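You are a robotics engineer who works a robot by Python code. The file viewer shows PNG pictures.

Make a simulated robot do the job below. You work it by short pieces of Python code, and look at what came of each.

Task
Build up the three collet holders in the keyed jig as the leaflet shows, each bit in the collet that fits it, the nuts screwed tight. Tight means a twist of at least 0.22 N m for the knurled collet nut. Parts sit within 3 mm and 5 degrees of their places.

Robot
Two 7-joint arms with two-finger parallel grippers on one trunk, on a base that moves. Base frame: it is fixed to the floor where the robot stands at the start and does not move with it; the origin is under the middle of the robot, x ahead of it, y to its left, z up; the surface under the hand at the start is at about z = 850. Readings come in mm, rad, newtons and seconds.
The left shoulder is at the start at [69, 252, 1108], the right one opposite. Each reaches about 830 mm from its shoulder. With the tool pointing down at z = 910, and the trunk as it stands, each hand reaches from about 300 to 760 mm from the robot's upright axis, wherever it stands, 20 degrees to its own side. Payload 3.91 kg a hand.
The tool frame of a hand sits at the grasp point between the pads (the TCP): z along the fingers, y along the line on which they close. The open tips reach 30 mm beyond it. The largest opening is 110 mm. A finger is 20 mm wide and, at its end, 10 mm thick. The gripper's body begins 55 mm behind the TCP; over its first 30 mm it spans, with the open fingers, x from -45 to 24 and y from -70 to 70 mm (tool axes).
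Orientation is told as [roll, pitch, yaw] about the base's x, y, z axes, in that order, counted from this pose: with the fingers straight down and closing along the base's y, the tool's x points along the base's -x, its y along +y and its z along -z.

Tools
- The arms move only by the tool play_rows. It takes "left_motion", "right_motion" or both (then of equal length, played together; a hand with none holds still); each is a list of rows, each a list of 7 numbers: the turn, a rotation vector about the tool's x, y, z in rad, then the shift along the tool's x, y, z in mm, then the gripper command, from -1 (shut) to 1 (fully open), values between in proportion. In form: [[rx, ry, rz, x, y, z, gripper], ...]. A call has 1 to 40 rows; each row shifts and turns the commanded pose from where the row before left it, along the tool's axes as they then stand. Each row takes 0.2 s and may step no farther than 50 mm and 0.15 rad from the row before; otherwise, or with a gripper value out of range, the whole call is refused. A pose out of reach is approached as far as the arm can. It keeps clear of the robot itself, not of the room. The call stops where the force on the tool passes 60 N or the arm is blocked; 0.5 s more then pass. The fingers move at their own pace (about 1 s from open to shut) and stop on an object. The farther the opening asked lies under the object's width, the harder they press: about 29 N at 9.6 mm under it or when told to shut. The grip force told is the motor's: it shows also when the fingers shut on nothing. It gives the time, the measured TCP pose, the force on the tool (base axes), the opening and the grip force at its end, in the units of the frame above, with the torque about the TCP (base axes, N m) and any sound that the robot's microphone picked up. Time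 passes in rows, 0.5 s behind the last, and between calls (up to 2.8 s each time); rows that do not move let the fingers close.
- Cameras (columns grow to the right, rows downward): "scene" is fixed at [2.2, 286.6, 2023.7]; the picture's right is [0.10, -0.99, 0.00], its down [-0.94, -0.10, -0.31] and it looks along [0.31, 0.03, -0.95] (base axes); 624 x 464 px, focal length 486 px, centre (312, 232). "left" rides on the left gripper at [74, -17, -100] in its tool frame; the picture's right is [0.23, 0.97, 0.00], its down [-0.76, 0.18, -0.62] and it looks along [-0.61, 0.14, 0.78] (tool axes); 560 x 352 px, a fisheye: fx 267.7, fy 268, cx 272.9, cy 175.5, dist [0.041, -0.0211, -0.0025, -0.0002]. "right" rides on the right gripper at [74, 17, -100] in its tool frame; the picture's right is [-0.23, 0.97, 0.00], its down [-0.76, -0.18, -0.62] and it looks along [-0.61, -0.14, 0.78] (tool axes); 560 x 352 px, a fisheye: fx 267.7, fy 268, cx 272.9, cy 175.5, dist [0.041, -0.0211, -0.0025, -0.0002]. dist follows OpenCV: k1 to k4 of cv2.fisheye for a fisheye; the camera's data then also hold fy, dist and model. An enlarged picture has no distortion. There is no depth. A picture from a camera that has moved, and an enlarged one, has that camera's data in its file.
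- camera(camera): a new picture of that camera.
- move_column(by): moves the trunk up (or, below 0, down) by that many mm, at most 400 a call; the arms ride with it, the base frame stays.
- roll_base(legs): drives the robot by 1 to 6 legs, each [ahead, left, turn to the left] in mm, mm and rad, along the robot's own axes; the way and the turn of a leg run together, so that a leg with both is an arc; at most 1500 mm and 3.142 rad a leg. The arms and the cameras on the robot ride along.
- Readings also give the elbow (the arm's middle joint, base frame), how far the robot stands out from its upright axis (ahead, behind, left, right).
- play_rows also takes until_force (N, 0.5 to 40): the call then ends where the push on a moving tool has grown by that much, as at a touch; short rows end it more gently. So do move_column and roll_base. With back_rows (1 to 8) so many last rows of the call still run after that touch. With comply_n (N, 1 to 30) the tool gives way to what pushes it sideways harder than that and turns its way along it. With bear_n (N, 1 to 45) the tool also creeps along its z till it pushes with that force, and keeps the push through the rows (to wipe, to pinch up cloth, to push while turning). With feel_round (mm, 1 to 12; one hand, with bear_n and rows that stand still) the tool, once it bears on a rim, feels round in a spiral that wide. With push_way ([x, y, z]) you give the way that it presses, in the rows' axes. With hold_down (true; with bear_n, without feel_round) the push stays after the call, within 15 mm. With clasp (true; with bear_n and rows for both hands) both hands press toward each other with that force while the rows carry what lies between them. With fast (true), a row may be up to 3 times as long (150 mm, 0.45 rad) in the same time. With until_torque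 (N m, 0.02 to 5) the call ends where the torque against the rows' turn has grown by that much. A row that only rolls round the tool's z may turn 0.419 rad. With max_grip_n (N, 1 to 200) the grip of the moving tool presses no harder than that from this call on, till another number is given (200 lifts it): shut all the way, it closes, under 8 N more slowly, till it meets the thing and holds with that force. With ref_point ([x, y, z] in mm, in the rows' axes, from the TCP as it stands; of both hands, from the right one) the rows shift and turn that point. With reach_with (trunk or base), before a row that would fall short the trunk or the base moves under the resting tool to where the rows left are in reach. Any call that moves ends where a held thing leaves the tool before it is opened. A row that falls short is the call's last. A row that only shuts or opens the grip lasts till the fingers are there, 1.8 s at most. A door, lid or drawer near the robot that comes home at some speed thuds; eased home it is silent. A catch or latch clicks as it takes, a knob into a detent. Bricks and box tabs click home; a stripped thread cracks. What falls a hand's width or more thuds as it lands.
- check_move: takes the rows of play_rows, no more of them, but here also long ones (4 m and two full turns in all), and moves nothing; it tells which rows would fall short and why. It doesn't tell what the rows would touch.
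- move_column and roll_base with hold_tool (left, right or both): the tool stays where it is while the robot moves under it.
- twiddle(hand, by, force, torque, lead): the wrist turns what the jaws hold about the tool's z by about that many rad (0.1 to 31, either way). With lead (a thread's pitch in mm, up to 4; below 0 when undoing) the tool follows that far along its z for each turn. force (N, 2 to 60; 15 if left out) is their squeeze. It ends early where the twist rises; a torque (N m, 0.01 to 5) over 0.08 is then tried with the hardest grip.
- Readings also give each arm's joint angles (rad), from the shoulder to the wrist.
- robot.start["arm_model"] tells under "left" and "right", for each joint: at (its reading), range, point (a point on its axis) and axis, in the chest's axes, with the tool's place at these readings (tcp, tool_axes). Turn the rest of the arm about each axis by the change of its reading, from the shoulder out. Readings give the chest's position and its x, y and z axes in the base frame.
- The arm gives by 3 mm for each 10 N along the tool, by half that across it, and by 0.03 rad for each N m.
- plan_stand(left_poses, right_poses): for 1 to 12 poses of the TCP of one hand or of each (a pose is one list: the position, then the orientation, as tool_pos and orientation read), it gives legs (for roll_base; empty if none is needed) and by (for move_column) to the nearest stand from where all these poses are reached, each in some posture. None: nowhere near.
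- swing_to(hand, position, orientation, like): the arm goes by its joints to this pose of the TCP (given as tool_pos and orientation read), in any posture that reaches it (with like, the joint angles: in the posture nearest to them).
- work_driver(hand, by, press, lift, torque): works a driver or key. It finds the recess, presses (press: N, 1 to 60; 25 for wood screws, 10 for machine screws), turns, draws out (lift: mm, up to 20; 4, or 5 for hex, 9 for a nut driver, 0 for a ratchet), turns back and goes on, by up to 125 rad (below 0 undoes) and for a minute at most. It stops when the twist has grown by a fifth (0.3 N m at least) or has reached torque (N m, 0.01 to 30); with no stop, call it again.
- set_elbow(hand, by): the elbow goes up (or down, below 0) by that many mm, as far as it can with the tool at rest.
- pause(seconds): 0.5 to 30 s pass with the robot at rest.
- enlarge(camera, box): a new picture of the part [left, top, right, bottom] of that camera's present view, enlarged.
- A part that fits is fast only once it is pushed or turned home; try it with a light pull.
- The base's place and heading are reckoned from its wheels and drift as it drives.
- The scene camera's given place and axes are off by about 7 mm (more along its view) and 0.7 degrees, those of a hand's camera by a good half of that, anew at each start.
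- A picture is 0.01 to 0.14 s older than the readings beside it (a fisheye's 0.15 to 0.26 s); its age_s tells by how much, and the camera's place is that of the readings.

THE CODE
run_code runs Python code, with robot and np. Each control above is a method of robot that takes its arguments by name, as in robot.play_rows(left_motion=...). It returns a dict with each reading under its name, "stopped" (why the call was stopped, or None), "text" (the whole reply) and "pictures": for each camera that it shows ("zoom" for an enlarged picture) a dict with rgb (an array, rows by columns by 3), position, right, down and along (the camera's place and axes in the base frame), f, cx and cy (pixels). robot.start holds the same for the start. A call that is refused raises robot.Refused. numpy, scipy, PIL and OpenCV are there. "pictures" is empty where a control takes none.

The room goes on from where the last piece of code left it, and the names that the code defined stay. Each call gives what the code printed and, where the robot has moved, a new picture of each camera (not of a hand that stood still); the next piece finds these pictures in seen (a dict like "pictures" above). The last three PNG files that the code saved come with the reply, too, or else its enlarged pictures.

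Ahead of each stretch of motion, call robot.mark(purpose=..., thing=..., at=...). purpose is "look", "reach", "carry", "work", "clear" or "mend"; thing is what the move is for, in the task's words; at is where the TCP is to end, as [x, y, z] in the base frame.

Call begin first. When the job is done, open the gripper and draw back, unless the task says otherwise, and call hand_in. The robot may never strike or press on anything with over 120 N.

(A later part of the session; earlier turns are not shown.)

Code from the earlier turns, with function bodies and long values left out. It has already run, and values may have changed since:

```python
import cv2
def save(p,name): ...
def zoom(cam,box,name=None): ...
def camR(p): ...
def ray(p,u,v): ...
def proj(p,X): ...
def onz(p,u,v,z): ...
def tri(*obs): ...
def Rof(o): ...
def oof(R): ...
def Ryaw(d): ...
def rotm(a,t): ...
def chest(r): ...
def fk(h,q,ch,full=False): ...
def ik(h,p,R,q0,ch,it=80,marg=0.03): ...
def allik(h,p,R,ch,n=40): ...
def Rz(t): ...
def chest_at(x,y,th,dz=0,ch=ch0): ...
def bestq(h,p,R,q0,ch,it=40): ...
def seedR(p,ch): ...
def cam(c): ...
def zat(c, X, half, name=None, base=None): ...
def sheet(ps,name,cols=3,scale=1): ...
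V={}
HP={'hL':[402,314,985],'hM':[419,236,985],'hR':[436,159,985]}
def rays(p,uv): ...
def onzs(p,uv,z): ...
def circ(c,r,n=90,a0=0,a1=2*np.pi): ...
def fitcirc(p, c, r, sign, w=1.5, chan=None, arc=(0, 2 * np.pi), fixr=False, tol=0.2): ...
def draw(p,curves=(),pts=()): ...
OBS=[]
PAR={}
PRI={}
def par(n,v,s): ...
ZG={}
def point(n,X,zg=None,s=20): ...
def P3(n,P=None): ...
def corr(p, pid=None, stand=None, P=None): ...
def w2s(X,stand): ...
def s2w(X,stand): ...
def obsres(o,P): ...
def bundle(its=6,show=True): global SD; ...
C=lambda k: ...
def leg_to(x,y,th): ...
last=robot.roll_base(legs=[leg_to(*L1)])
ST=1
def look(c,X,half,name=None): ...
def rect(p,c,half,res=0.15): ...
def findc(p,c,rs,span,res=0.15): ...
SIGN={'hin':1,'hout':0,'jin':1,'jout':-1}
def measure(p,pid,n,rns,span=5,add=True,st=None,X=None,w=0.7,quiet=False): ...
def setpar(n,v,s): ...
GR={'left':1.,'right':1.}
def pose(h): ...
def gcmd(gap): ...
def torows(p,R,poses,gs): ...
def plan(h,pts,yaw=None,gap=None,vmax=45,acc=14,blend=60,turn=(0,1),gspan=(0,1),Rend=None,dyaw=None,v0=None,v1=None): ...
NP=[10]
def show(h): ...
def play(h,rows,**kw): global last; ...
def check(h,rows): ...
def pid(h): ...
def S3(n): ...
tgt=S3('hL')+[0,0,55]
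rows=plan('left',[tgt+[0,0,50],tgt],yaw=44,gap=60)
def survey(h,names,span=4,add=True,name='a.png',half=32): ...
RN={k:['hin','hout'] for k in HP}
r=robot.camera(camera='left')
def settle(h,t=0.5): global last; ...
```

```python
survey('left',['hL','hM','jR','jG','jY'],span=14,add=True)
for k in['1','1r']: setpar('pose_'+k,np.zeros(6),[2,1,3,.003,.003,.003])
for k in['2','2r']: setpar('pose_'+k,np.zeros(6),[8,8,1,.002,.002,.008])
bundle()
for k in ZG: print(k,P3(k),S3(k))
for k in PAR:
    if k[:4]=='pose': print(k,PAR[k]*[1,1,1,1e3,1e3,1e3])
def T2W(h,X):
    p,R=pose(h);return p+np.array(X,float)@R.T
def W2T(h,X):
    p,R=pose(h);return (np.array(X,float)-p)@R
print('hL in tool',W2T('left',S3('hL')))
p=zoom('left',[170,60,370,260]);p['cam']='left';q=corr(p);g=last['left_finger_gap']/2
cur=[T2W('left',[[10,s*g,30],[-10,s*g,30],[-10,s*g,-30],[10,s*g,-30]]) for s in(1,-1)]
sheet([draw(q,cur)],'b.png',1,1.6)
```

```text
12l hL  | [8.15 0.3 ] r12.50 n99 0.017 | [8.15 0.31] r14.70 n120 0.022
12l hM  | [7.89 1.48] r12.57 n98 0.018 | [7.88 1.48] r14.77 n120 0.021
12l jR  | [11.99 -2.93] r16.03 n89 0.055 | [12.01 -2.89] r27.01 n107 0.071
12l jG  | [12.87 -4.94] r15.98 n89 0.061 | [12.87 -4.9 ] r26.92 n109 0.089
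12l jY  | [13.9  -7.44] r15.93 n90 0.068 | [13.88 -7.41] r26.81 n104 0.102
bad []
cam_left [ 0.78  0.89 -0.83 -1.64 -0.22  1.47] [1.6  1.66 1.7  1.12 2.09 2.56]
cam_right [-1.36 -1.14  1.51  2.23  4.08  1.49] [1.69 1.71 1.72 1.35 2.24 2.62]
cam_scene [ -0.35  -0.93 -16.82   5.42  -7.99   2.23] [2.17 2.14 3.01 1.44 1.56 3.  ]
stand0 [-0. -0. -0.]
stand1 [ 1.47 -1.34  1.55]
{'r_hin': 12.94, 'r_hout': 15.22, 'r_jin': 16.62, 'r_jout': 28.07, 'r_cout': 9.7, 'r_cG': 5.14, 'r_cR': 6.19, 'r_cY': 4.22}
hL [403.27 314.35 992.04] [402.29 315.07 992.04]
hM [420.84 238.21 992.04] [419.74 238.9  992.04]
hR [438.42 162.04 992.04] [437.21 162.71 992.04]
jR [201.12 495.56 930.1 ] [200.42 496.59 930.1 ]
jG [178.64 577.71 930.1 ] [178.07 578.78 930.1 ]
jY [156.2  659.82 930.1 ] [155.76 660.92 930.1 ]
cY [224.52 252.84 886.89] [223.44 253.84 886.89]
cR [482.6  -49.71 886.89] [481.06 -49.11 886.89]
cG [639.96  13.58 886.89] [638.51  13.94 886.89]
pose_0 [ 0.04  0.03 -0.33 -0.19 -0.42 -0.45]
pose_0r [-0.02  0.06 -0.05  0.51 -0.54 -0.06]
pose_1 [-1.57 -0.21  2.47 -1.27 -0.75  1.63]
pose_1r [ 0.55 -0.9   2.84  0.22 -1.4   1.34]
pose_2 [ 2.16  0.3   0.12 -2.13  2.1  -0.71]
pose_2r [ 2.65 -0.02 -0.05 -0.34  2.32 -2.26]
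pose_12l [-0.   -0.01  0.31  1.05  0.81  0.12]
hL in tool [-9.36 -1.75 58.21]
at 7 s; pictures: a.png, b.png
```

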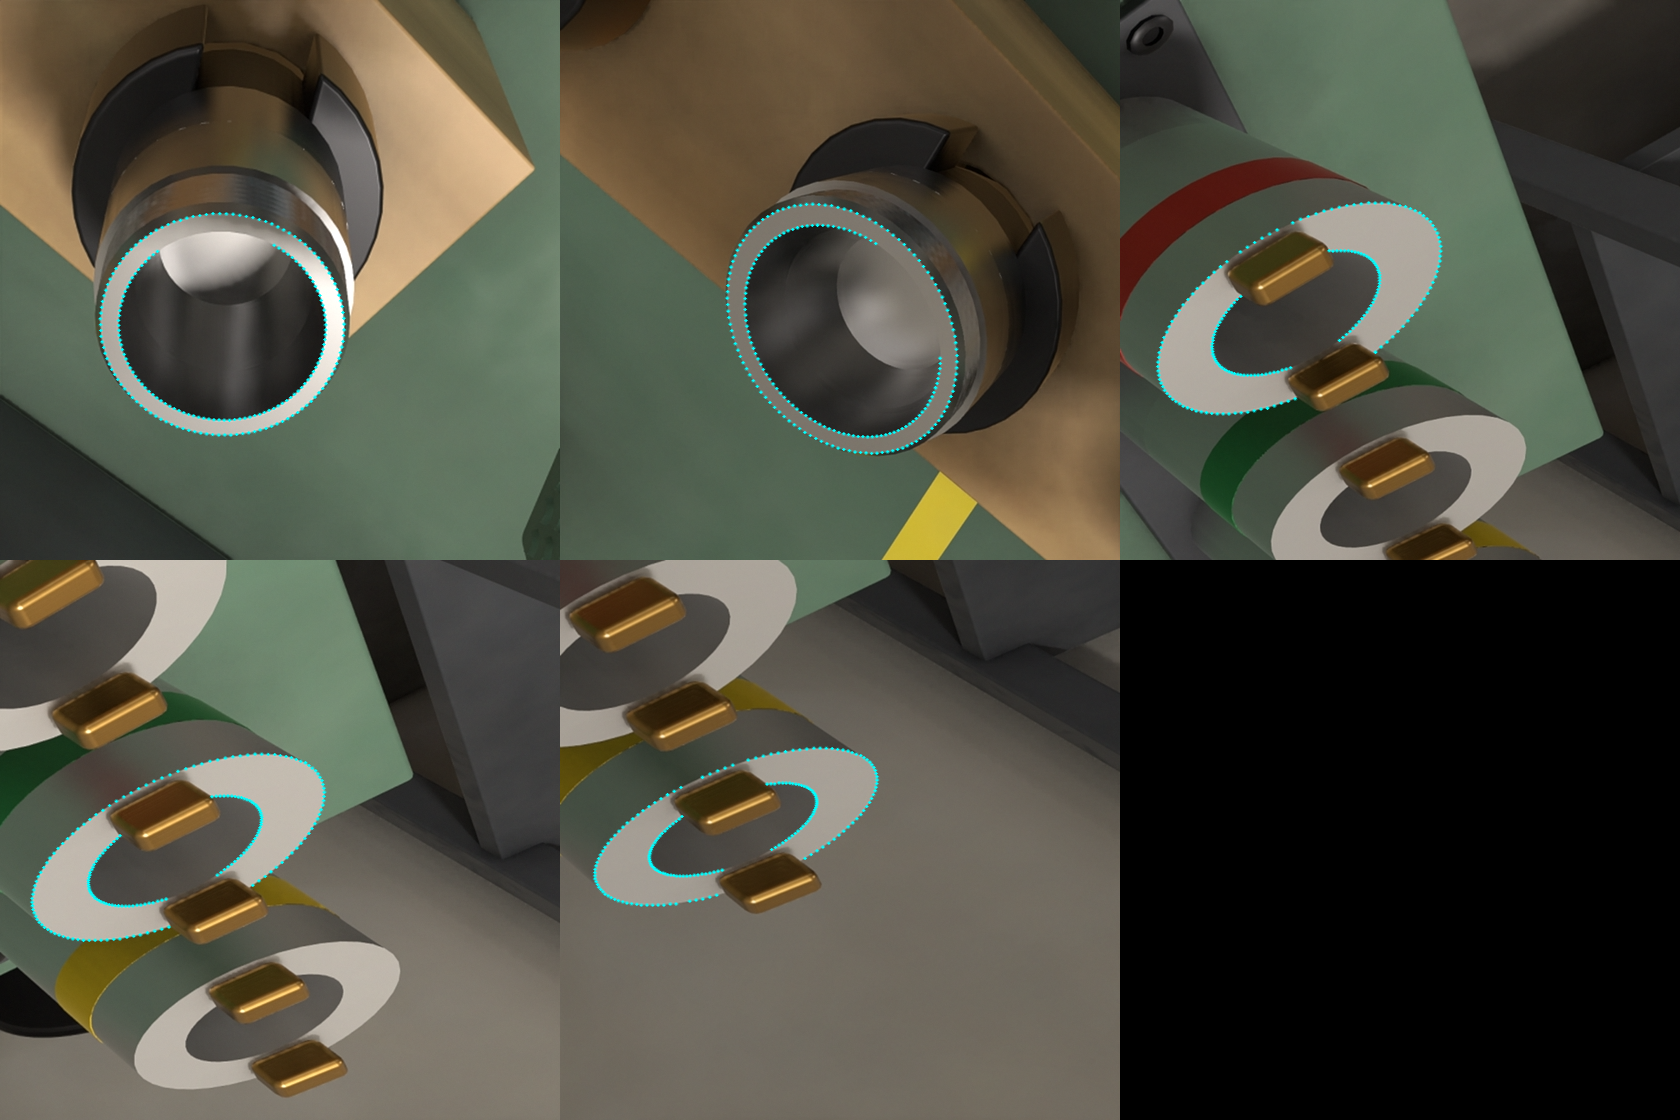

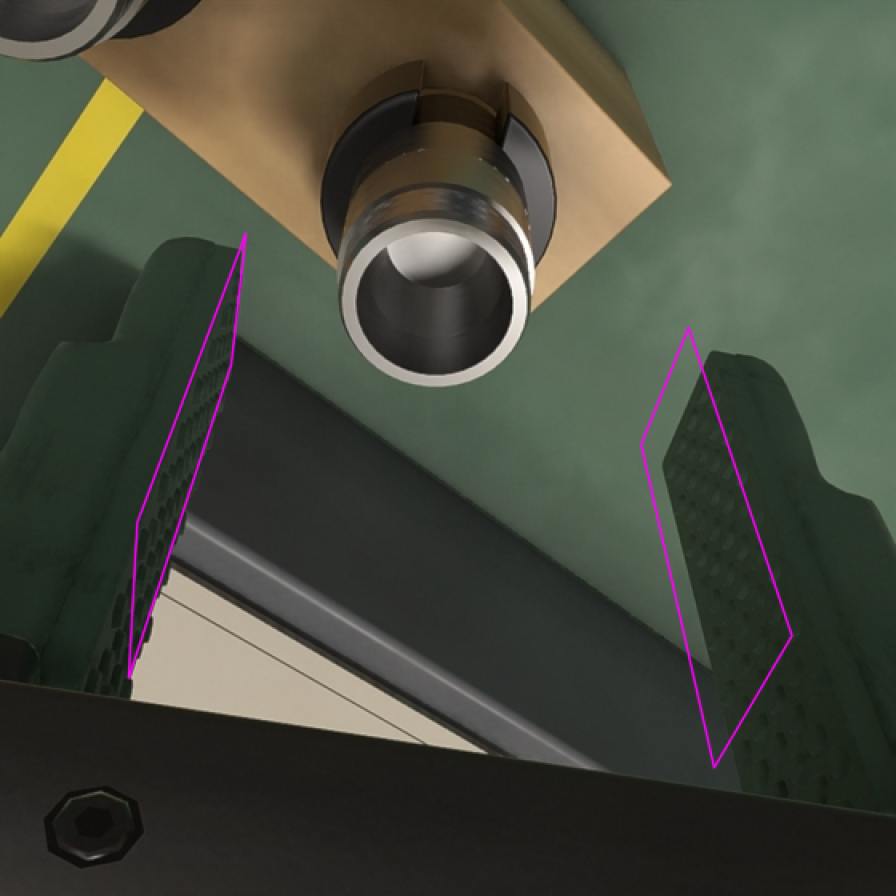

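```python
def toolcam(p,h=None):
    h=h or p['cam'];q=corr(p);t,R=pose(h);q.update(position=R.T@(q['position']-t),right=R.T@q['right'],down=R.T@q['down'],along=R.T@q['along']);return q
def bright(p,gam=0.55): return (255*(np.asarray(p['rgb'] if isinstance(p,dict) else p)/255.)**gam).astype(np.uint8)
def ztool(h,X,half): return zat(h,T2W(h,X),half)
fa=ztool('left',[0,-g,27],16);fb=ztool('left',[0,g+2,27],16);FA,FB=toolcam(fa),toolcam(fb)
sheet([bright(fa),bright(fb)],'a.png');print(FA['position'],FA['right'],FA['down'],FA['along'])
```

```text
[  73.29  -16.14 -102.92] [0.23 0.97 0.  ] [-0.76  0.18 -0.63] [-0.61  0.14  0.78]
at 7 s; pictures: a.png
```

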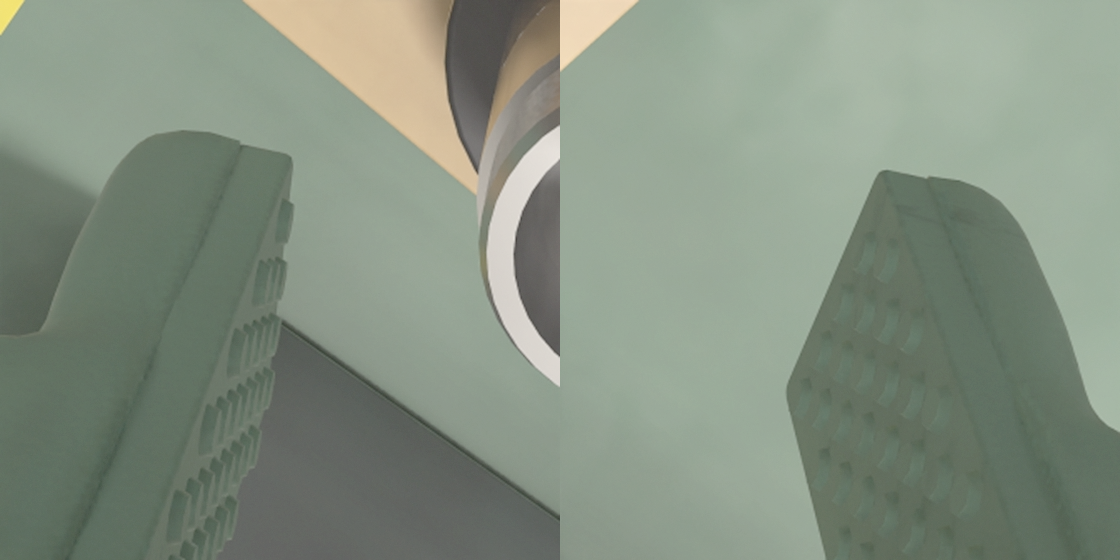

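```python
for zt in[20,24,27,30]:
    a=onz(FA,293,154,zt);b=onz(FB,321,168,zt);c=onz(FB,225,392,zt);print(zt,a,b,c,'gap',b[1]-a[1],'ymid',(a[1]+b[1])/2,'xmid',(b[0]+c[0])/2)
# same corner with the fingers wide open, from the earlier close-up
p=V['1_hM'];q=corr(p);t=np.array([322.1,373.6,1253.4]);R=Rof([0.001,0.003,0.002]);q.update(position=FA['position'],right=FA['right'],down=FA['down'],along=FA['along'])
for zt in[20,24,27,30]:
    a=onz(FA,240,146,zt);b=onz(q,308,343,zt);print(zt,a,b,a[1]-b[1],(109.9-60.8)/2)
print(W2T('left',fa['position']))
```

```text
20 [ 12.66 -29.62  20.  ] [12.48 30.85 20.  ] [-6.42 30.81 20.  ] gap 60.46601592289602 ymid 0.6123652638523396 xmid 3.0304896017894585
24 [ 10.69 -30.06  24.  ] [10.5  32.37 24.  ] [-9.01 32.33 24.  ] gap 62.43362463493864 ymid 1.1574813661737497 xmid 0.7442790224396454
27 [  9.21 -30.39  27.  ] [ 9.01 33.52 27.  ] [-10.95  33.48  27.  ] gap 63.909331168970596 ymid 1.5663184429148131 xmid -0.9703789120727109
30 [  7.73 -30.72  30.  ] [ 7.53 34.67 30.  ] [-12.9   34.63  30.  ] gap 65.38503770300257 ymid 1.9751555196558765 xmid -2.685036846585078
20 [ 12.45 -32.9   20.  ] [ 12.93 -56.64  20.  ] 23.739674691704714 24.550000000000004
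24 [ 10.47 -33.45  24.  ] [ 10.97 -57.96  24.  ] 24.51218119856668 24.550000000000004
27 [  8.99 -33.86  27.  ] [  9.49 -58.95  27.  ] 25.09156107871315 24.550000000000004
30 [  7.5  -34.27  30.  ] [  8.02 -59.94  30.  ] 25.670940958859617 24.550000000000004
[  73.28  -16.94 -101.72]
at 7 s; pictures: none, as the robot has not moved
```

```python
EXTRA=[]
def bundle(its=4,show=True):
    for o in OBS:
        if o[0]['cam']!='scene': par('pose_'+o[1],np.zeros(6),[0.3]*3+[0.0012]*3)
    names=list(PAR);idx={};k=0
    for n in names: idx[n]=np.arange(k,k+len(PAR[n]));k+=len(PAR[n])
    sg=np.concatenate([PRI[n][1] for n in names]);x0=np.concatenate([PRI[n][0] for n in names])
    T=[(['cam_'+o[0]['cam'],'xy_'+o[3],'z_'+ZG[o[3]]]+(['r_'+o[4]] if o[4] else [])+(['pose_'+o[1],'stand%d'%o[2]] if o[0]['cam']!='scene' else []),(lambda P,o=o:obsres(o,P))) for o in OBS]+EXTRA
    for it in range(its):
        x=np.concatenate([PAR[n] for n in names]);H=np.diag(1/sg**2);g=(x-x0)/sg**2;cs=[]
        for dep,fn in T:
            r0=fn(PAR);J=[];I=[]
            for n in dep:
                for j in range(len(PAR[n])):
                    h=1e-6 if PRI[n][1][j]<0.1 else 1e-3;PAR[n][j]+=h;J.append((fn(PAR)-r0)/h);PAR[n][j]-=h;I.append(idx[n][j])
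            J=np.array(J).T;c=r0@r0;cs.append(c);w=1 if it<1 else min(1,3/np.sqrt(c+1e-9));H[np.ix_(I,I)]+=w*J.T@J;g[I]+=w*J.T@r0
        x=x-np.linalg.solve(H,g)
        for n in names: PAR[n]=x[idx[n]].copy()
    sd=np.sqrt(np.diag(np.linalg.inv(H)));global SD;SD={n:sd[idx[n]] for n in names}
    print('bad',[(o[1],o[3],o[4],round(float(np.sqrt(c)),1)) for o,c in zip(OBS,cs) if c>12],'extra',np.sqrt(cs[len(OBS):]))
    if show:
        for n in names:
            if n[:3]=='cam': print(n,PAR[n]*[1,1,1,1e3,1e3,1e3],SD[n]*[1,1,1,1e3,1e3,1e3])
            elif n[:5]=='stand' and n!='stand0': print(n,PAR[n]*[1,1,1e3])
        print({n:round(float(PAR[n][0]),2) for n in names if n[:2]=='r_'})
def intool(p,h=None):
    h=h or p['cam'];q=dict(p);t,R=pose(h);q.update(position=R.T@(q['position']-t),right=R.T@q['right'],down=R.T@q['down'],along=R.T@q['along']);return q
ta,tb=intool(fa),intool(fb)
def fing_left(P):
    A,B=corr(ta,P=P),corr(tb,P=P);z=A['position'][2]+127.1
    a=onz(A,293,154,z);b=onz(B,321,168,z);c=onz(B,225,392,z)
    return np.array([(a[1]+b[1])/2/0.2,(b[0]+c[0])/2/0.5,(z-26)/1.0])
EXTRA.append((['cam_left'],fing_left));bundle()
for k in ZG: print(k,P3(k),S3(k))
q=corr(V['12l_hL'],'12l',1);c=P3('hL')
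for dz,a,b in[(57.5,(206,5),(317,34)),(38,(204,44),(325,73))]:
    a=onz(q,*a,c[2]-dz);b=onz(q,*b,c[2]-dz);d=c-(a+b)/2;e=b-a;print(np.linalg.norm((a-c)[:2]),np.linalg.norm((b-c)[:2]),np.linalg.norm(e),np.degrees(np.arctan2(d[1],d[0])),np.degrees(np.arctan2(e[1],e[0]))-90)
q=corr(V['s2_jY']);im,gg=rect(q,P3('jY')+[0,0,8],30,0.1)
M=cv2.getRotationMatrix2D((300,300),-15.3,1);im=cv2.warpAffine(im,M,(601,601));im=im.clip(0,255).astype(np.uint8);cv2.line(im,(0,300),(600,300),(255,0,255),1)
sheet([im],'a.png')
```

```text
bad [] extra [0.47]
cam_left [-0.45  0.26  0.42 -1.68 -0.56  1.8 ] [0.33 0.67 0.75 1.12 2.03 2.48]
cam_right [-2.26 -1.46  2.94  2.24  3.69  1.81] [1.02 1.16 1.03 1.34 2.18 2.53]
cam_scene [  0.55  -0.92 -15.2    5.42  -7.73   2.68] [1.66 1.7  2.67 1.43 1.54 2.88]
stand1 [ 0.77 -2.04  1.54]
{'r_hin': 12.94, 'r_hout': 15.22, 'r_jin': 16.62, 'r_jout': 28.07, 'r_cout': 9.7, 'r_cG': 5.13, 'r_cR': 6.19, 'r_cY': 4.22}
hL [403.79 313.17 990.74] [403.5  314.59 990.74]
hM [421.32 237.04 990.74] [420.91 238.44 990.74]
hR [438.86 160.88 990.74] [438.34 162.25 990.74]
jR [201.77 494.44 928.8 ] [201.76 496.17 928.8 ]
jG [179.34 576.58 928.8 ] [179.46 578.35 928.8 ]
jY [156.95 658.68 928.8 ] [157.19 660.48 928.8 ]
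cY [225.04 251.76 885.61] [224.66 253.46 885.61]
cR [482.93 -50.87 885.61] [482.08 -49.57 885.61]
cG [640.29  12.34 885.61] [639.53  13.39 885.61]
23.29482883053072 23.139651526358257 16.88969121625646 43.34505906801069 42.77992855541834
23.53325227941355 23.81993655061483 16.991487626203885 42.66050108139115 43.69621420859093
at 7 s; pictures: a.png
```

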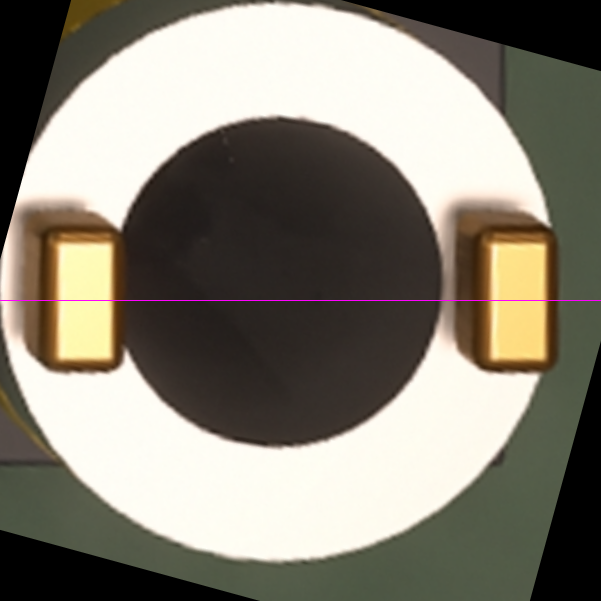

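```python
def still(h,n=1,g=None): return [[0,0,0,0,0,0,GR[h] if g is None else g]]*n
def go(h,pts,rest=1,kw={},**a):
    rows=plan(h,pts,**a);return play(h,rows+still(h,rest,rows[-1][6]),**kw)
c=S3('hL');tgt=c+[0,0,-2]
robot.mark(purpose='reach',thing='first collet holder',at=tgt.round(1).tolist())
rows=plan('left',[c+[0,0,32],tgt],yaw=43.1,vmax=18,acc=7,blend=25)
play('left',rows+still('left',1)+still('left',2,-1));print(tgt)
def inhand(h,X,rns,half=32,span=4):
    # a held ring: its centre in the tool frame, depth from its known size
    p=ztool(h,X,half);q=toolcam(p);c=findc(q,X,[PAR['r_'+r][0] for r in rns],span);out=[];Es=[]
    for rn in rns:
        f=fitcirc(q,c,PAR['r_'+rn][0],SIGN.get(rn,0),0.7);out.append(q['position']+(f['c']-q['position'])*PAR['r_'+rn][0]/f['r']);Es.append(f['E']);print(rn,f['c'],round(f['r'],2),f['n'],round(f['rms'],3),'->',out[-1])
    return np.mean(out,0),draw(p,[],Es),q
X,im,q=inhand('left',[0,0,-2],['hin','hout']);p2=ztool('left',[15,0,45],30)
sheet([im,bright(p2)],'a.png')
```

```text
t 9.3 pos [403.4, 315.7, 990.0] ori [ 0.23 -0.34 43.37] F [-0.1, -0.5, -0.7] T [0.04, 0.0, -0.05] gap 33.7 28.5 q [-0.571, 2.253, 0.257, 1.484, 2.161, -0.972, 1.042] el [143.4, 361.4, 1338.4] stopped None
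  > left joints allow a turn about the tool's z of: [4.189, -2.269]
[403.5  314.59 988.74]
hin [ 1.01 -0.79 -2.  ] 12.74 108 0.027 -> [-0.09 -0.53 -0.47]
hout [ 0.98 -0.8  -2.  ] 14.98 100 0.036 -> [-0.15 -0.53 -0.44]
at 9 s; pictures: scene, left, a.png
```

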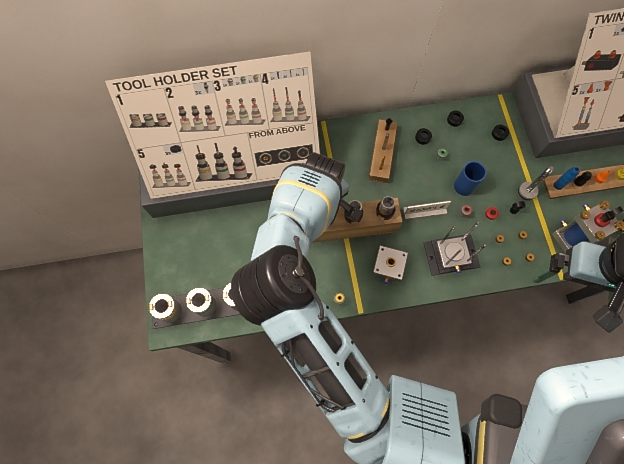

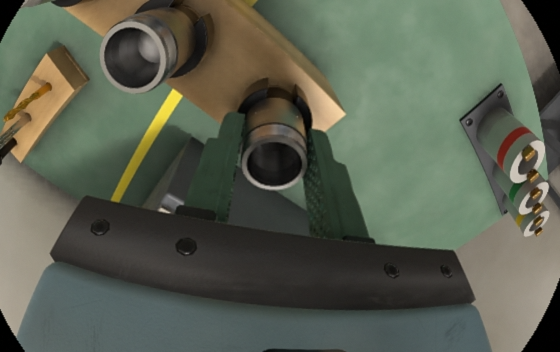

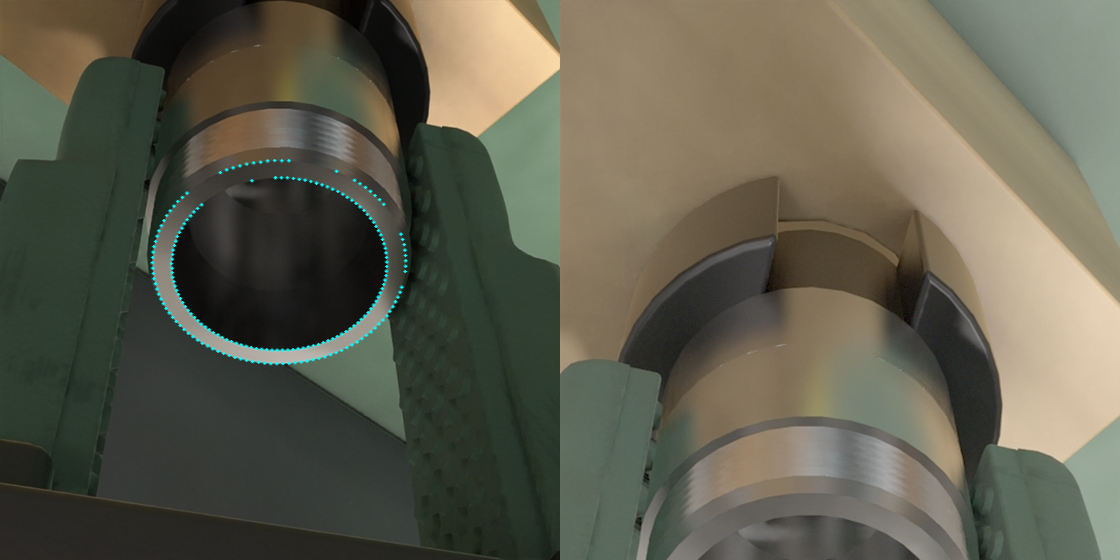

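```python
survey('left',['hM','jR'],name='b.png')
p0=pose('left')[0];j=S3('jY')
robot.mark(purpose='carry',thing='first collet holder',at=(j+[0,0,60]).round(1).tolist())
rows=plan('left',[np.r_[c[:2],1125],np.r_[j[:2],1125],np.r_[j[:2],1045]],yaw=105.2,blend=[(50,100),(100,45)],turn=(0.17,0.88),v0=7,v1=7)
t=check('left',rows)
if 'every row' in t:
    play('left',rows+still('left',1));print(j)
    X,im,q=inhand('left',[0,0,0],['hin','hout'])
    survey('left',['jY'],add=False)
```

```text
13l hM  | [0.36 0.6 ] r12.93 n104 0.019 | [0.36 0.6 ] r15.21 n120 0.023
13l jR  | [0.68 0.17] r16.61 n84 0.047 | [0.69 0.16] r28.01 n100 0.061
20 rows: every row is in reach
t 14.5 pos [157.4, 659.6, 1042.6] ori [  0.23   0.46 105.14] F [0.1, -0.4, -6.7] T [0.04, 0.0, -0.01] gap 33.7 28.8 q [0.73, 1.99, -1.091, 1.161, 2.204, -1.222, 1.166] el [-63.9, 460.8, 1324.1] stopped None
  > left joints allow a turn about the tool's z of: [4.189, -2.094]
[157.19 660.48 928.8 ]
hin [-3.13  1.52  0.  ] 13.31 105 0.02 -> [-1.04  1.02 -2.88]
hout [-3.16  1.53  0.  ] 15.64 93 0.067 -> [-1.16  1.05 -2.76]
14l jY  | [-1.81 -0.57] r16.79 n59 0.046 | [-1.81 -0.59] r28.25 n70 0.030
at 14 s; pictures: scene, left, b.png, a.png
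```

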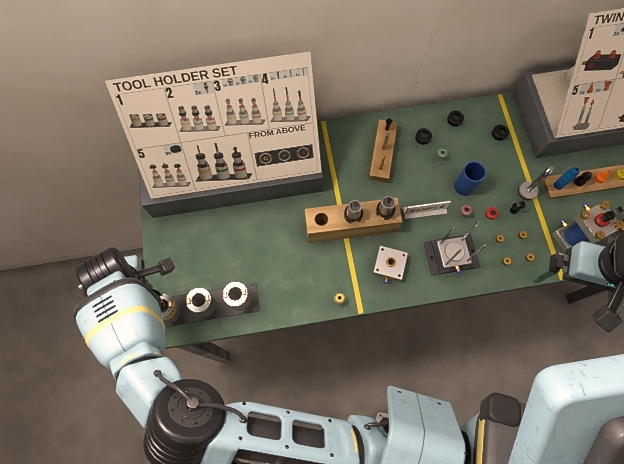

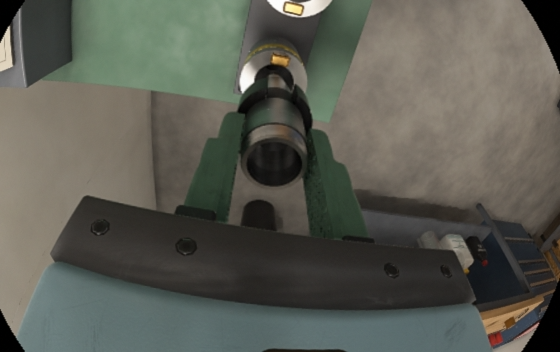

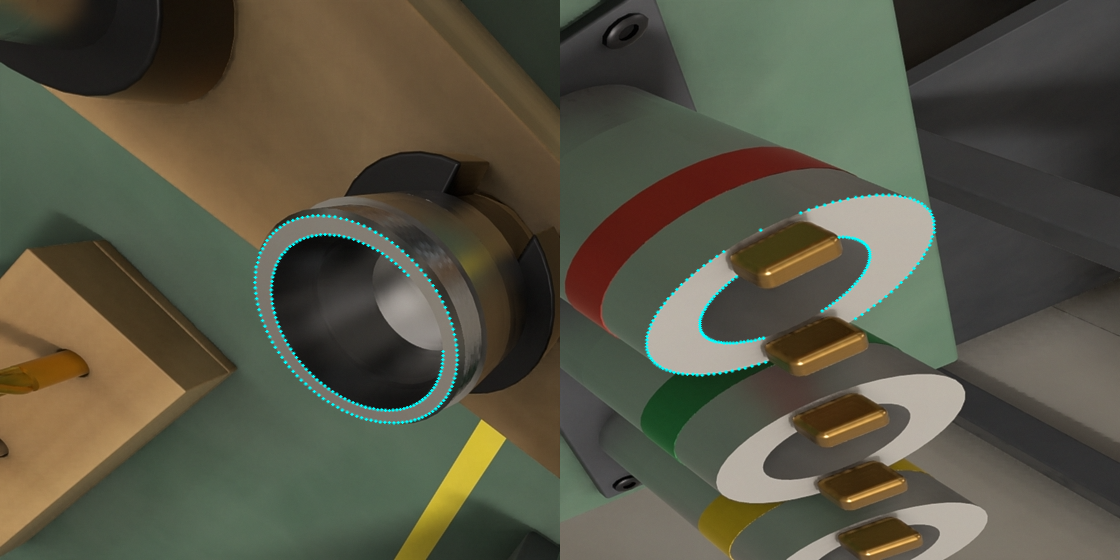

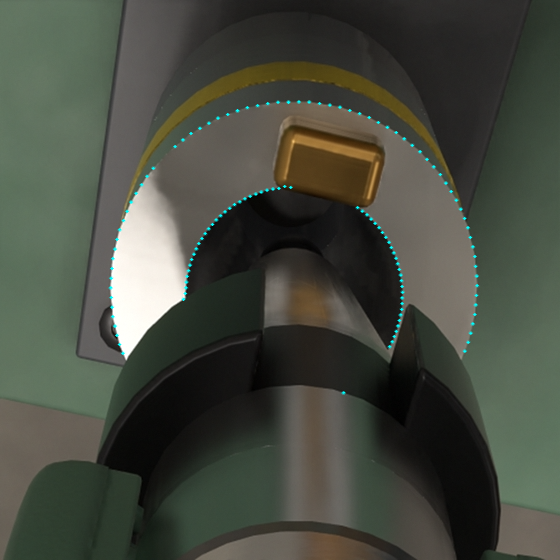

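```python
print(q['position'],camR(q).T)
p=cam('left');print(W2T('left',p['position']),(camR(p).T@pose('left')[1]).round(4).tolist(),p['age_s'])
print(W2T('left',last['pictures']['left']['position']) if 'left' in last['pictures'] else None)
print(last['text'])
sheet([im],'a.png')
```

```text
[  71.37  -16.53 -102.73] [[ 0.23  0.97 -0.  ]
 [-0.76  0.18 -0.63]
 [-0.61  0.14  0.78]]
[  71.93  -16.2  -102.89] [[0.2276, 0.9737, 0.0002], [-0.7599, 0.1777, -0.6253], [-0.609, 0.142, 0.7803]] 0.231
None
time: 14.5
left_tool_pos: [157.4, 659.6, 1042.6]
left_orientation: [0.004, 0.008, 1.835]
left_wrist_force: [0.1, -0.4, -6.7]
left_torque: [0.04, 0.0, -0.01]
left_finger_gap: 33.7
left_finger_force: 28.8
left_joint angles: [0.73, 1.99, -1.091, 1.161, 2.204, -1.222, 1.166]
left_elbow: [-63.9, 460.8, 1324.1]
right_tool_pos: [209.1, -112.1, 1282.6]
right_orientation: [-0.001, -0.003, -0.168]
right_wrist_force: [0.6, 0.8, 0.0]
right_torque: [-0.03, 0.01, 0.03]
right_finger_gap: 109.8
right_finger_force: 0.1
right_joint angles: [2.18, 0.009, -1.138, 1.494, -1.26, 2.011, -1.518]
right_elbow: [149.9, -381.6, 1334.3]
left joints allow a turn about the tool's z of: [4.189, -2.094]
trunk travel left (down, up): [-473.0, 42.0]
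robot x, y, heading: [-156.6, -98.4, -0.17]
stands out: [430.0, 280.0, 854.0, 317.0]
chest position: [-139.7, -100.1, 1223.7]
chest axes: [[0.9441, -0.1609, -0.2877], [0.1678, 0.9858, -0.0005], [0.2837, -0.0478, 0.9577]]
at 14 s; pictures: a.png
```

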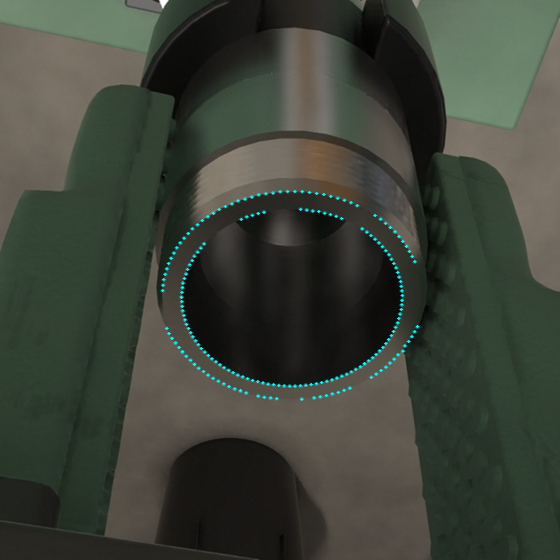

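```python
def ortho(M):
    u,s,v=np.linalg.svd(np.array(M,float));return u@v
MOUNT={'left':(np.array([74,-17.2,-100.]),ortho(np.array([[0.2276,0.9737,0],[-0.7605,0.1778,-0.6245],[-0.6081,0.1421,0.781]]).T)),
       'right':(np.array([74,17.2,-100.]),ortho(np.array([[-0.2276,0.9737,0],[-0.7605,-0.1778,-0.6245],[-0.6081,-0.1421,0.781]]).T))}
def intool(p,h=None):
    t,R=MOUNT[h or p['cam']];q=dict(p);q.update(position=t,right=R[:,0],down=R[:,1],along=R[:,2]);return q
def toolcam(p,h=None): return corr(intool(p))
def campose(p):
    t,R=MOUNT[p['cam']];Rt=ortho(camR(p))@R.T;return p['position']-Rt@t,Rt
ta,tb=intool(fa),intool(fb)
for k in list(PAR):
    if k[:5]=='pose_' and k[5:] not in('1','1r','2','2r'): PRI[k]=(PRI[k][0],np.array([.7]*3+[.002]*3))
par('pose_14l',np.zeros(6),[.7,.7,1.5,.002,.002,.002])
survey('left',['jY'],name=None);bundle()
for k in PAR:
    if k[:4]=='pose': print(k,PAR[k]*[1,1,1,1e3,1e3,1e3])
for k in['0_hL','12l_hL','13l_hM','14l_jY']:
    t,R=campose(V[k]);print(k,t,np.degrees(oof(R)))
t,R=fk('left',last['left_joint angles'],chest(last));print('fk',t,np.degrees(oof(R)))
X,im,q=inhand('left',[0,0,0],['hin','hout'])
J,im2,q2=inhand('left',W2T('left',S3('jY')),['jin','jout'],40)
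print('holder top',X,'socket',J,'vertical in tool',pose('left')[1].T@[0,0,-1000])
p2=ztool('left',[15,0,55],30);Q2=toolcam(p2)
def slotmodel(z,w=8.45,r=23.3):
    x=np.sqrt(r*r-w*w);return np.array([[17,-w,z],[x,-w,z],[x,w,z],[17,w,z]])
b=dict(Q2);b['rgb']=bright(p2)
sheet([draw(b,[slotmodel(57.5)+X,slotmodel(38)+X,circ(X+[0,0,57.5],23.3)]),im2],'a.png')
```

```text
14l jY  | [-1.82 -0.57] r16.79 n59 0.045 | [-1.81 -0.59] r28.25 n70 0.030
bad [] extra [0.88]
cam_left [-0.82  1.49 -0.27 -1.44  1.97 -1.65] [0.29 0.66 0.75 1.21 1.45 1.61]
cam_right [-1.77  0.41  2.78  2.37  5.2  -0.79] [1.   1.22 1.11 1.52 1.99 2.15]
cam_scene [  1.33  -1.78 -15.67   5.58  -8.67  -0.34] [1.63 1.75 1.81 1.43 1.43 2.1 ]
stand1 [ 0.34 -1.68 -0.12]
{'r_hin': 12.93, 'r_hout': 15.21, 'r_jin': 16.63, 'r_jout': 28.04, 'r_cout': 9.7, 'r_cG': 5.13, 'r_cR': 6.19, 'r_cY': 4.22}
pose_0 [ 0.07  0.23 -0.48  0.   -0.67 -1.55]
pose_0r [ 0.01  0.18 -0.22  0.98 -1.06  0.04]
pose_1 [-1.54 -0.08  2.36 -0.84 -0.78  0.67]
pose_1r [ 0.69 -0.75  2.66  0.56 -1.54  1.56]
pose_2 [ 3.65  1.25 -0.06 -2.    1.9  -0.18]
pose_2r [ 4.7   0.84 -0.15 -0.13  2.03 -0.49]
pose_12l [0.26 0.41 0.28 1.32 0.77 0.68]
pose_14l [ 0.63  0.05 -1.74  0.09 -0.5   0.02]
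pose_13l [-0.17 -0.09  0.11  0.38  0.47  0.44]
0_hL [ 320.08  373.73 1156.21] [-0.03 -0.01  0.14]
12l_hL [ 395.01  310.65 1051.99] [-0.13  0.29 43.7 ]
13l_hM [404.7  316.06 990.65] [ 0.12 -0.24 43.23]
14l_jY [ 155.87  661.47 1045.56] [  0.23   0.4  105.13]
fk [ 156.15  660.91 1044.1 ] [  0.21   0.32 105.04]
hin [-0.21  0.29  0.  ] 13.08 106 0.023 -> [ 0.62  0.08 -1.16]
hout [-0.24  0.29  0.  ] 15.38 96 0.069 -> [ 0.52  0.1  -1.06]
jin [  1.13   0.18 112.48] 16.54 60 0.051 -> [  0.74   0.28 113.64]
jout [  1.15   0.17 112.48] 27.85 70 0.035 -> [  0.66   0.3  113.94]
holder top [ 0.57  0.09 -1.11] socket [  0.7    0.29 113.79] vertical in tool [ -8.    -4.   999.96]
at 14 s; pictures: a.png
```

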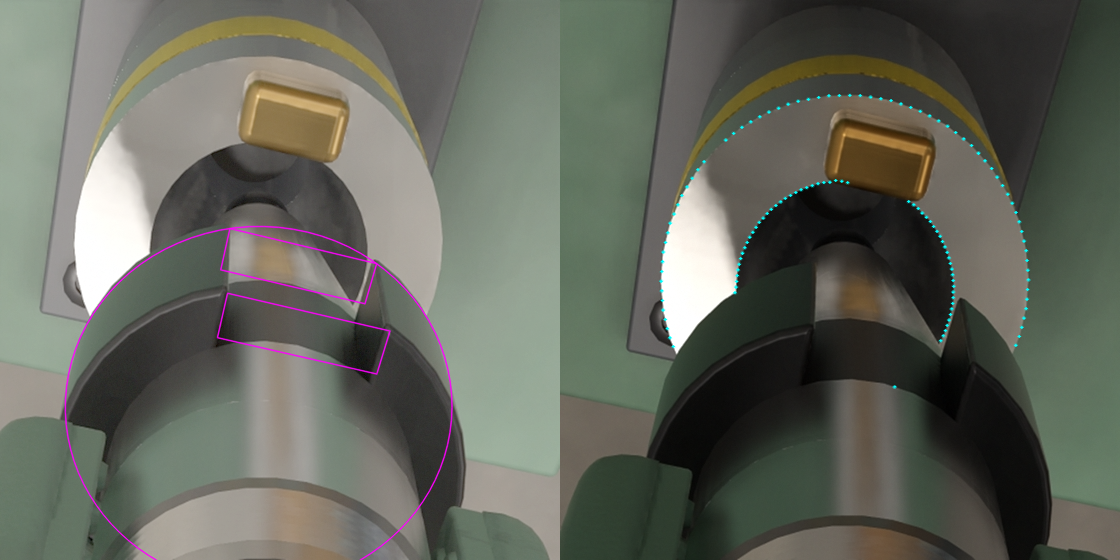

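```python
Jw=T2W('left',J);Re=Ryaw(105.2);tgt=Jw+[0,0,57.5-4]-Re@X
go('left',[tgt],yaw=105.2,vmax=5,acc=5,v1=1.2,rest=0,kw=dict(until_force=10));print(tgt)
settle('left')
X,im,q=inhand('left',[0,0,0],['hin','hout'])
J,im2,q2=inhand('left',W2T('left',S3('jY')),['jout'],40)
print(J-X);sheet([im,bright(im2)],'a.png')
```

```text
t 18.1 pos [157.3, 660.0, 987.9] ori [  0.29  -0.29 105.2 ] F [-1.7, -0.1, -4.3] T [0.02, 0.08, 0.02] gap 33.7 29.4 q [0.737, 1.915, -1.176, 1.164, 2.19, -1.108, 1.18] el [-51.4, 466.0, 1300.1] stopped stopped in row 15 (left hand): the force on the tool changed by as much as was asked; the commanded pose now lies on the row's line, as far along as the tool got
  > left joints allow a turn about the tool's z of: [4.189, -2.094]
  > stopped in row 15 (left hand): the force on the tool changed by as much as was asked; the commanded pose now lies on the row's line, as far along as the tool got
[157.04 658.43 981.21]
t 18.6 pos [157.1, 659.9, 987.9] ori [  0.06  -0.4  105.25] F [-2.4, 0.2, -5.3] T [0.04, 0.16, 0.02] gap 33.7 29.3 q [0.738, 1.918, -1.18, 1.171, 2.19, -1.101, 1.182] el [-47.7, 467.4, 1301.0] stopped None
hin [-0.25  0.34  0.  ] 13.1 106 0.021 -> [ 0.71  0.1  -1.33]
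hout [-0.29  0.34  0.  ] 15.41 80 0.061 -> [ 0.63  0.12 -1.27]
jout [ 1.22  0.48 57.79] 27.81 56 0.075 -> [ 0.63  0.62 59.09]
[-0.04  0.52 60.39]
at 19 s; pictures: scene, left, a.png
```

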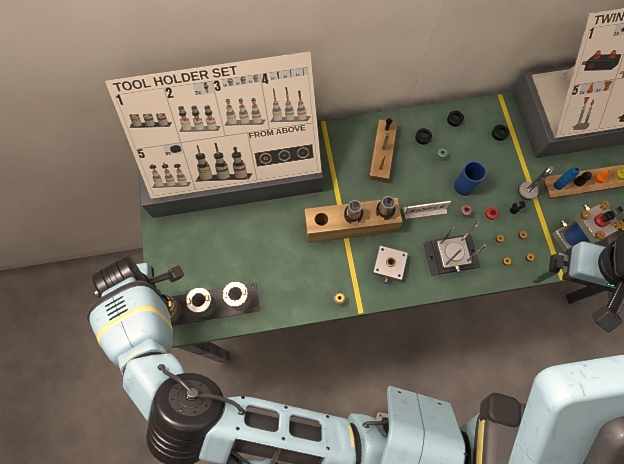

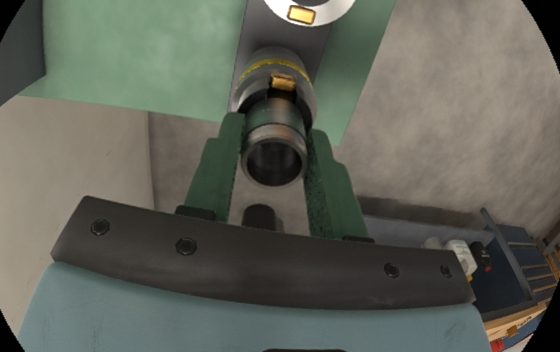

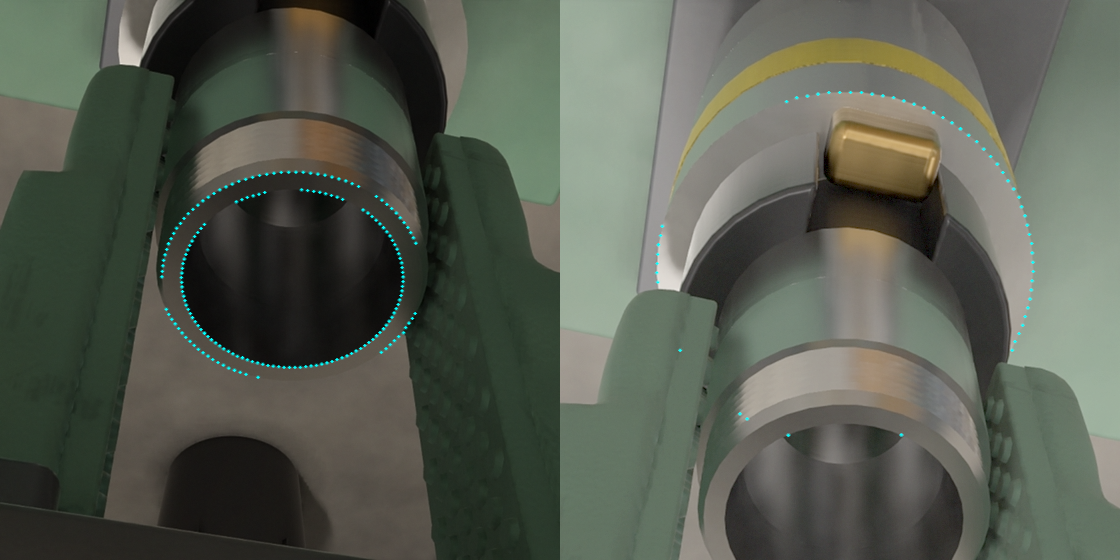

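```python
def slotw(n,yaw):
    c=P3(n);out=[]
    for dz in(57.5,38):
        out.append(c+slotmodel(dz)@Ryaw(yaw).T)
    return out
ims=[]
for k,n,y in[('12l_hM','hM',12.3),('13l_hM','hM',12.3),('2_hM','hM',12.3),('2_hR','hR',-26.5),('0_hR','hR',-26.5),('2_hL','hL',43.1)]:
    pi=k.split('_')[0];q=corr(V[k],pi,0 if pi=='0' else 1);q['rgb']=bright(q);ims.append(draw(q,slotw(n,y)))
sheet(ims,'a.png')
```

```text
at 19 s; pictures: a.png
```

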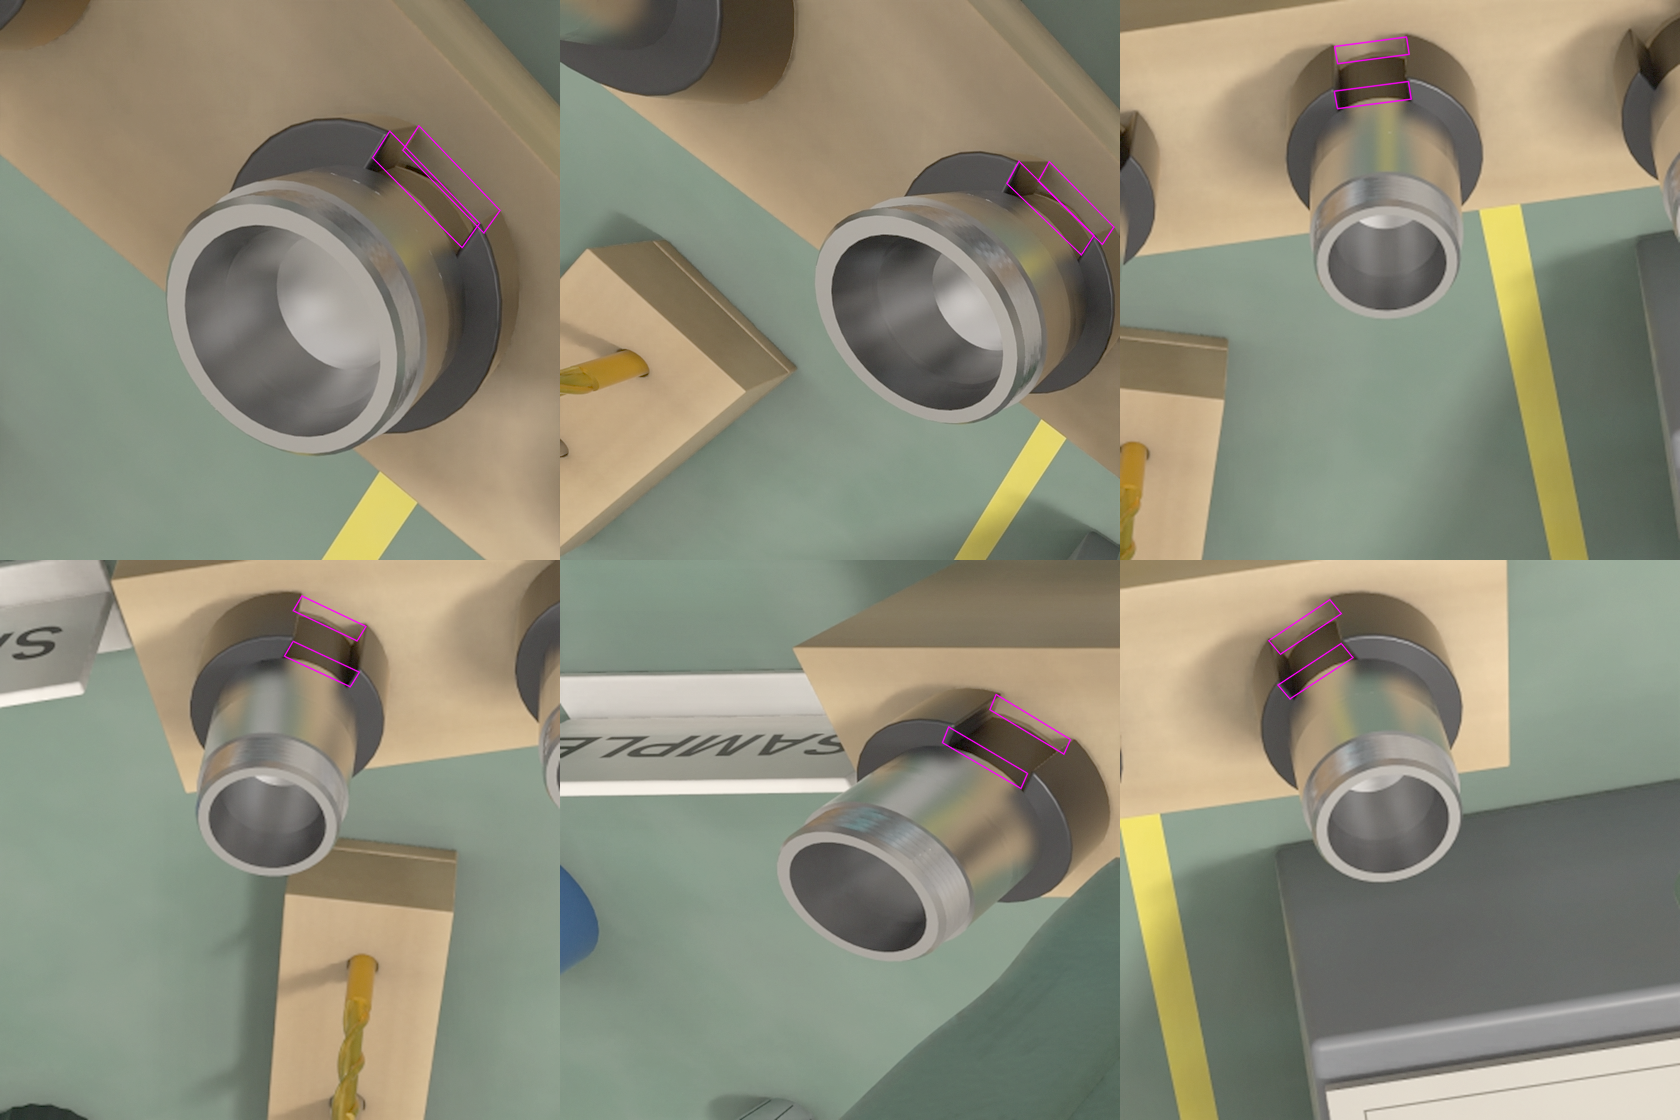

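```python
_pc={}
def pose(h):
    if _pc.get(h,(None,))[0]!=NP[0]:
        p=cam(h);p['cam']=h;_pc[h]=(NP[0],campose(p))
    t,R=_pc[h][1];return t.copy(),R.copy()
def grip(h,gap,**kw): return play(h,still(h,1,gcmd(gap)),**kw)
robot.mark(purpose='clear',thing='first collet holder',at=(S3('jY')+[0,0,120]).round(1).tolist())
grip('left',58);print(pose('left')[0])
c=S3('hM');p0=pose('left')[0]
robot.mark(purpose='reach',thing='second collet holder',at=c.round(1).tolist())
rows=plan('left',[np.r_[p0[:2],1075],np.r_[c[:2],1075],c+[0,0,-1]],yaw=12.3,blend=[(50,100),(100,45)],turn=(0.08,0.88),v0=10,v1=7)
if 'every row' in check('left',rows):
    play('left',rows+still('left',1)+still('left',1,-1));print(c,pose('left')[0],fk('left',last['left_joint angles'],chest(last))[0])
    X,im,q=inhand('left',[0,0,-1],['hin','hout']);survey('left',['hR','jR','jG','cY'])
```

```text
t 19.9 pos [157.3, 661.8, 988.1] ori [ -0.4   -0.34 105.2 ] F [0.5, -0.1, 0.2] T [0.0, 0.0, 0.01] gap 57.9 0.0 q [0.744, 1.916, -1.187, 1.169, 2.197, -1.093, 1.178] el [-47.6, 466.1, 1302.3] stopped None
  > left joints allow a turn about the tool's z of: [4.189, -2.094]
[158.4  661.02 987.73]
21 rows: every row is in reach
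t 25.1 pos [420.9, 239.0, 987.5] ori [ 0.06  0.17 12.2 ] F [-0.7, 1.1, 0.5] T [-0.02, -0.09, -0.01] gap 33.9 28.6 q [-0.698, 2.311, 0.501, 1.497, 2.066, -1.037, 0.702] el [170.7, 341.6, 1325.8] stopped None
  > left joints allow a turn about the tool's z of: [3.665, -2.443]
[421.84 239.38 992.04] [420.88 237.96 988.42] [421.85 237.43 988.76]
hin [-1.18  0.42 -1.  ] 13.2 115 0.023 -> [ 0.33  0.05 -3.04]
hout [-1.2   0.45 -1.  ] 15.53 104 0.057 -> [ 0.32  0.08 -3.06]
18l hR  | [-1.95  0.02] r12.84 n117 0.019 | [-1.94  0.02] r15.11 n109 0.028
jR out of view [588.82  70.15]
jG out of view [604.99  96.67]
cY out of view [ 410.   -104.03]
at 25 s; pictures: scene, left, a.png
```

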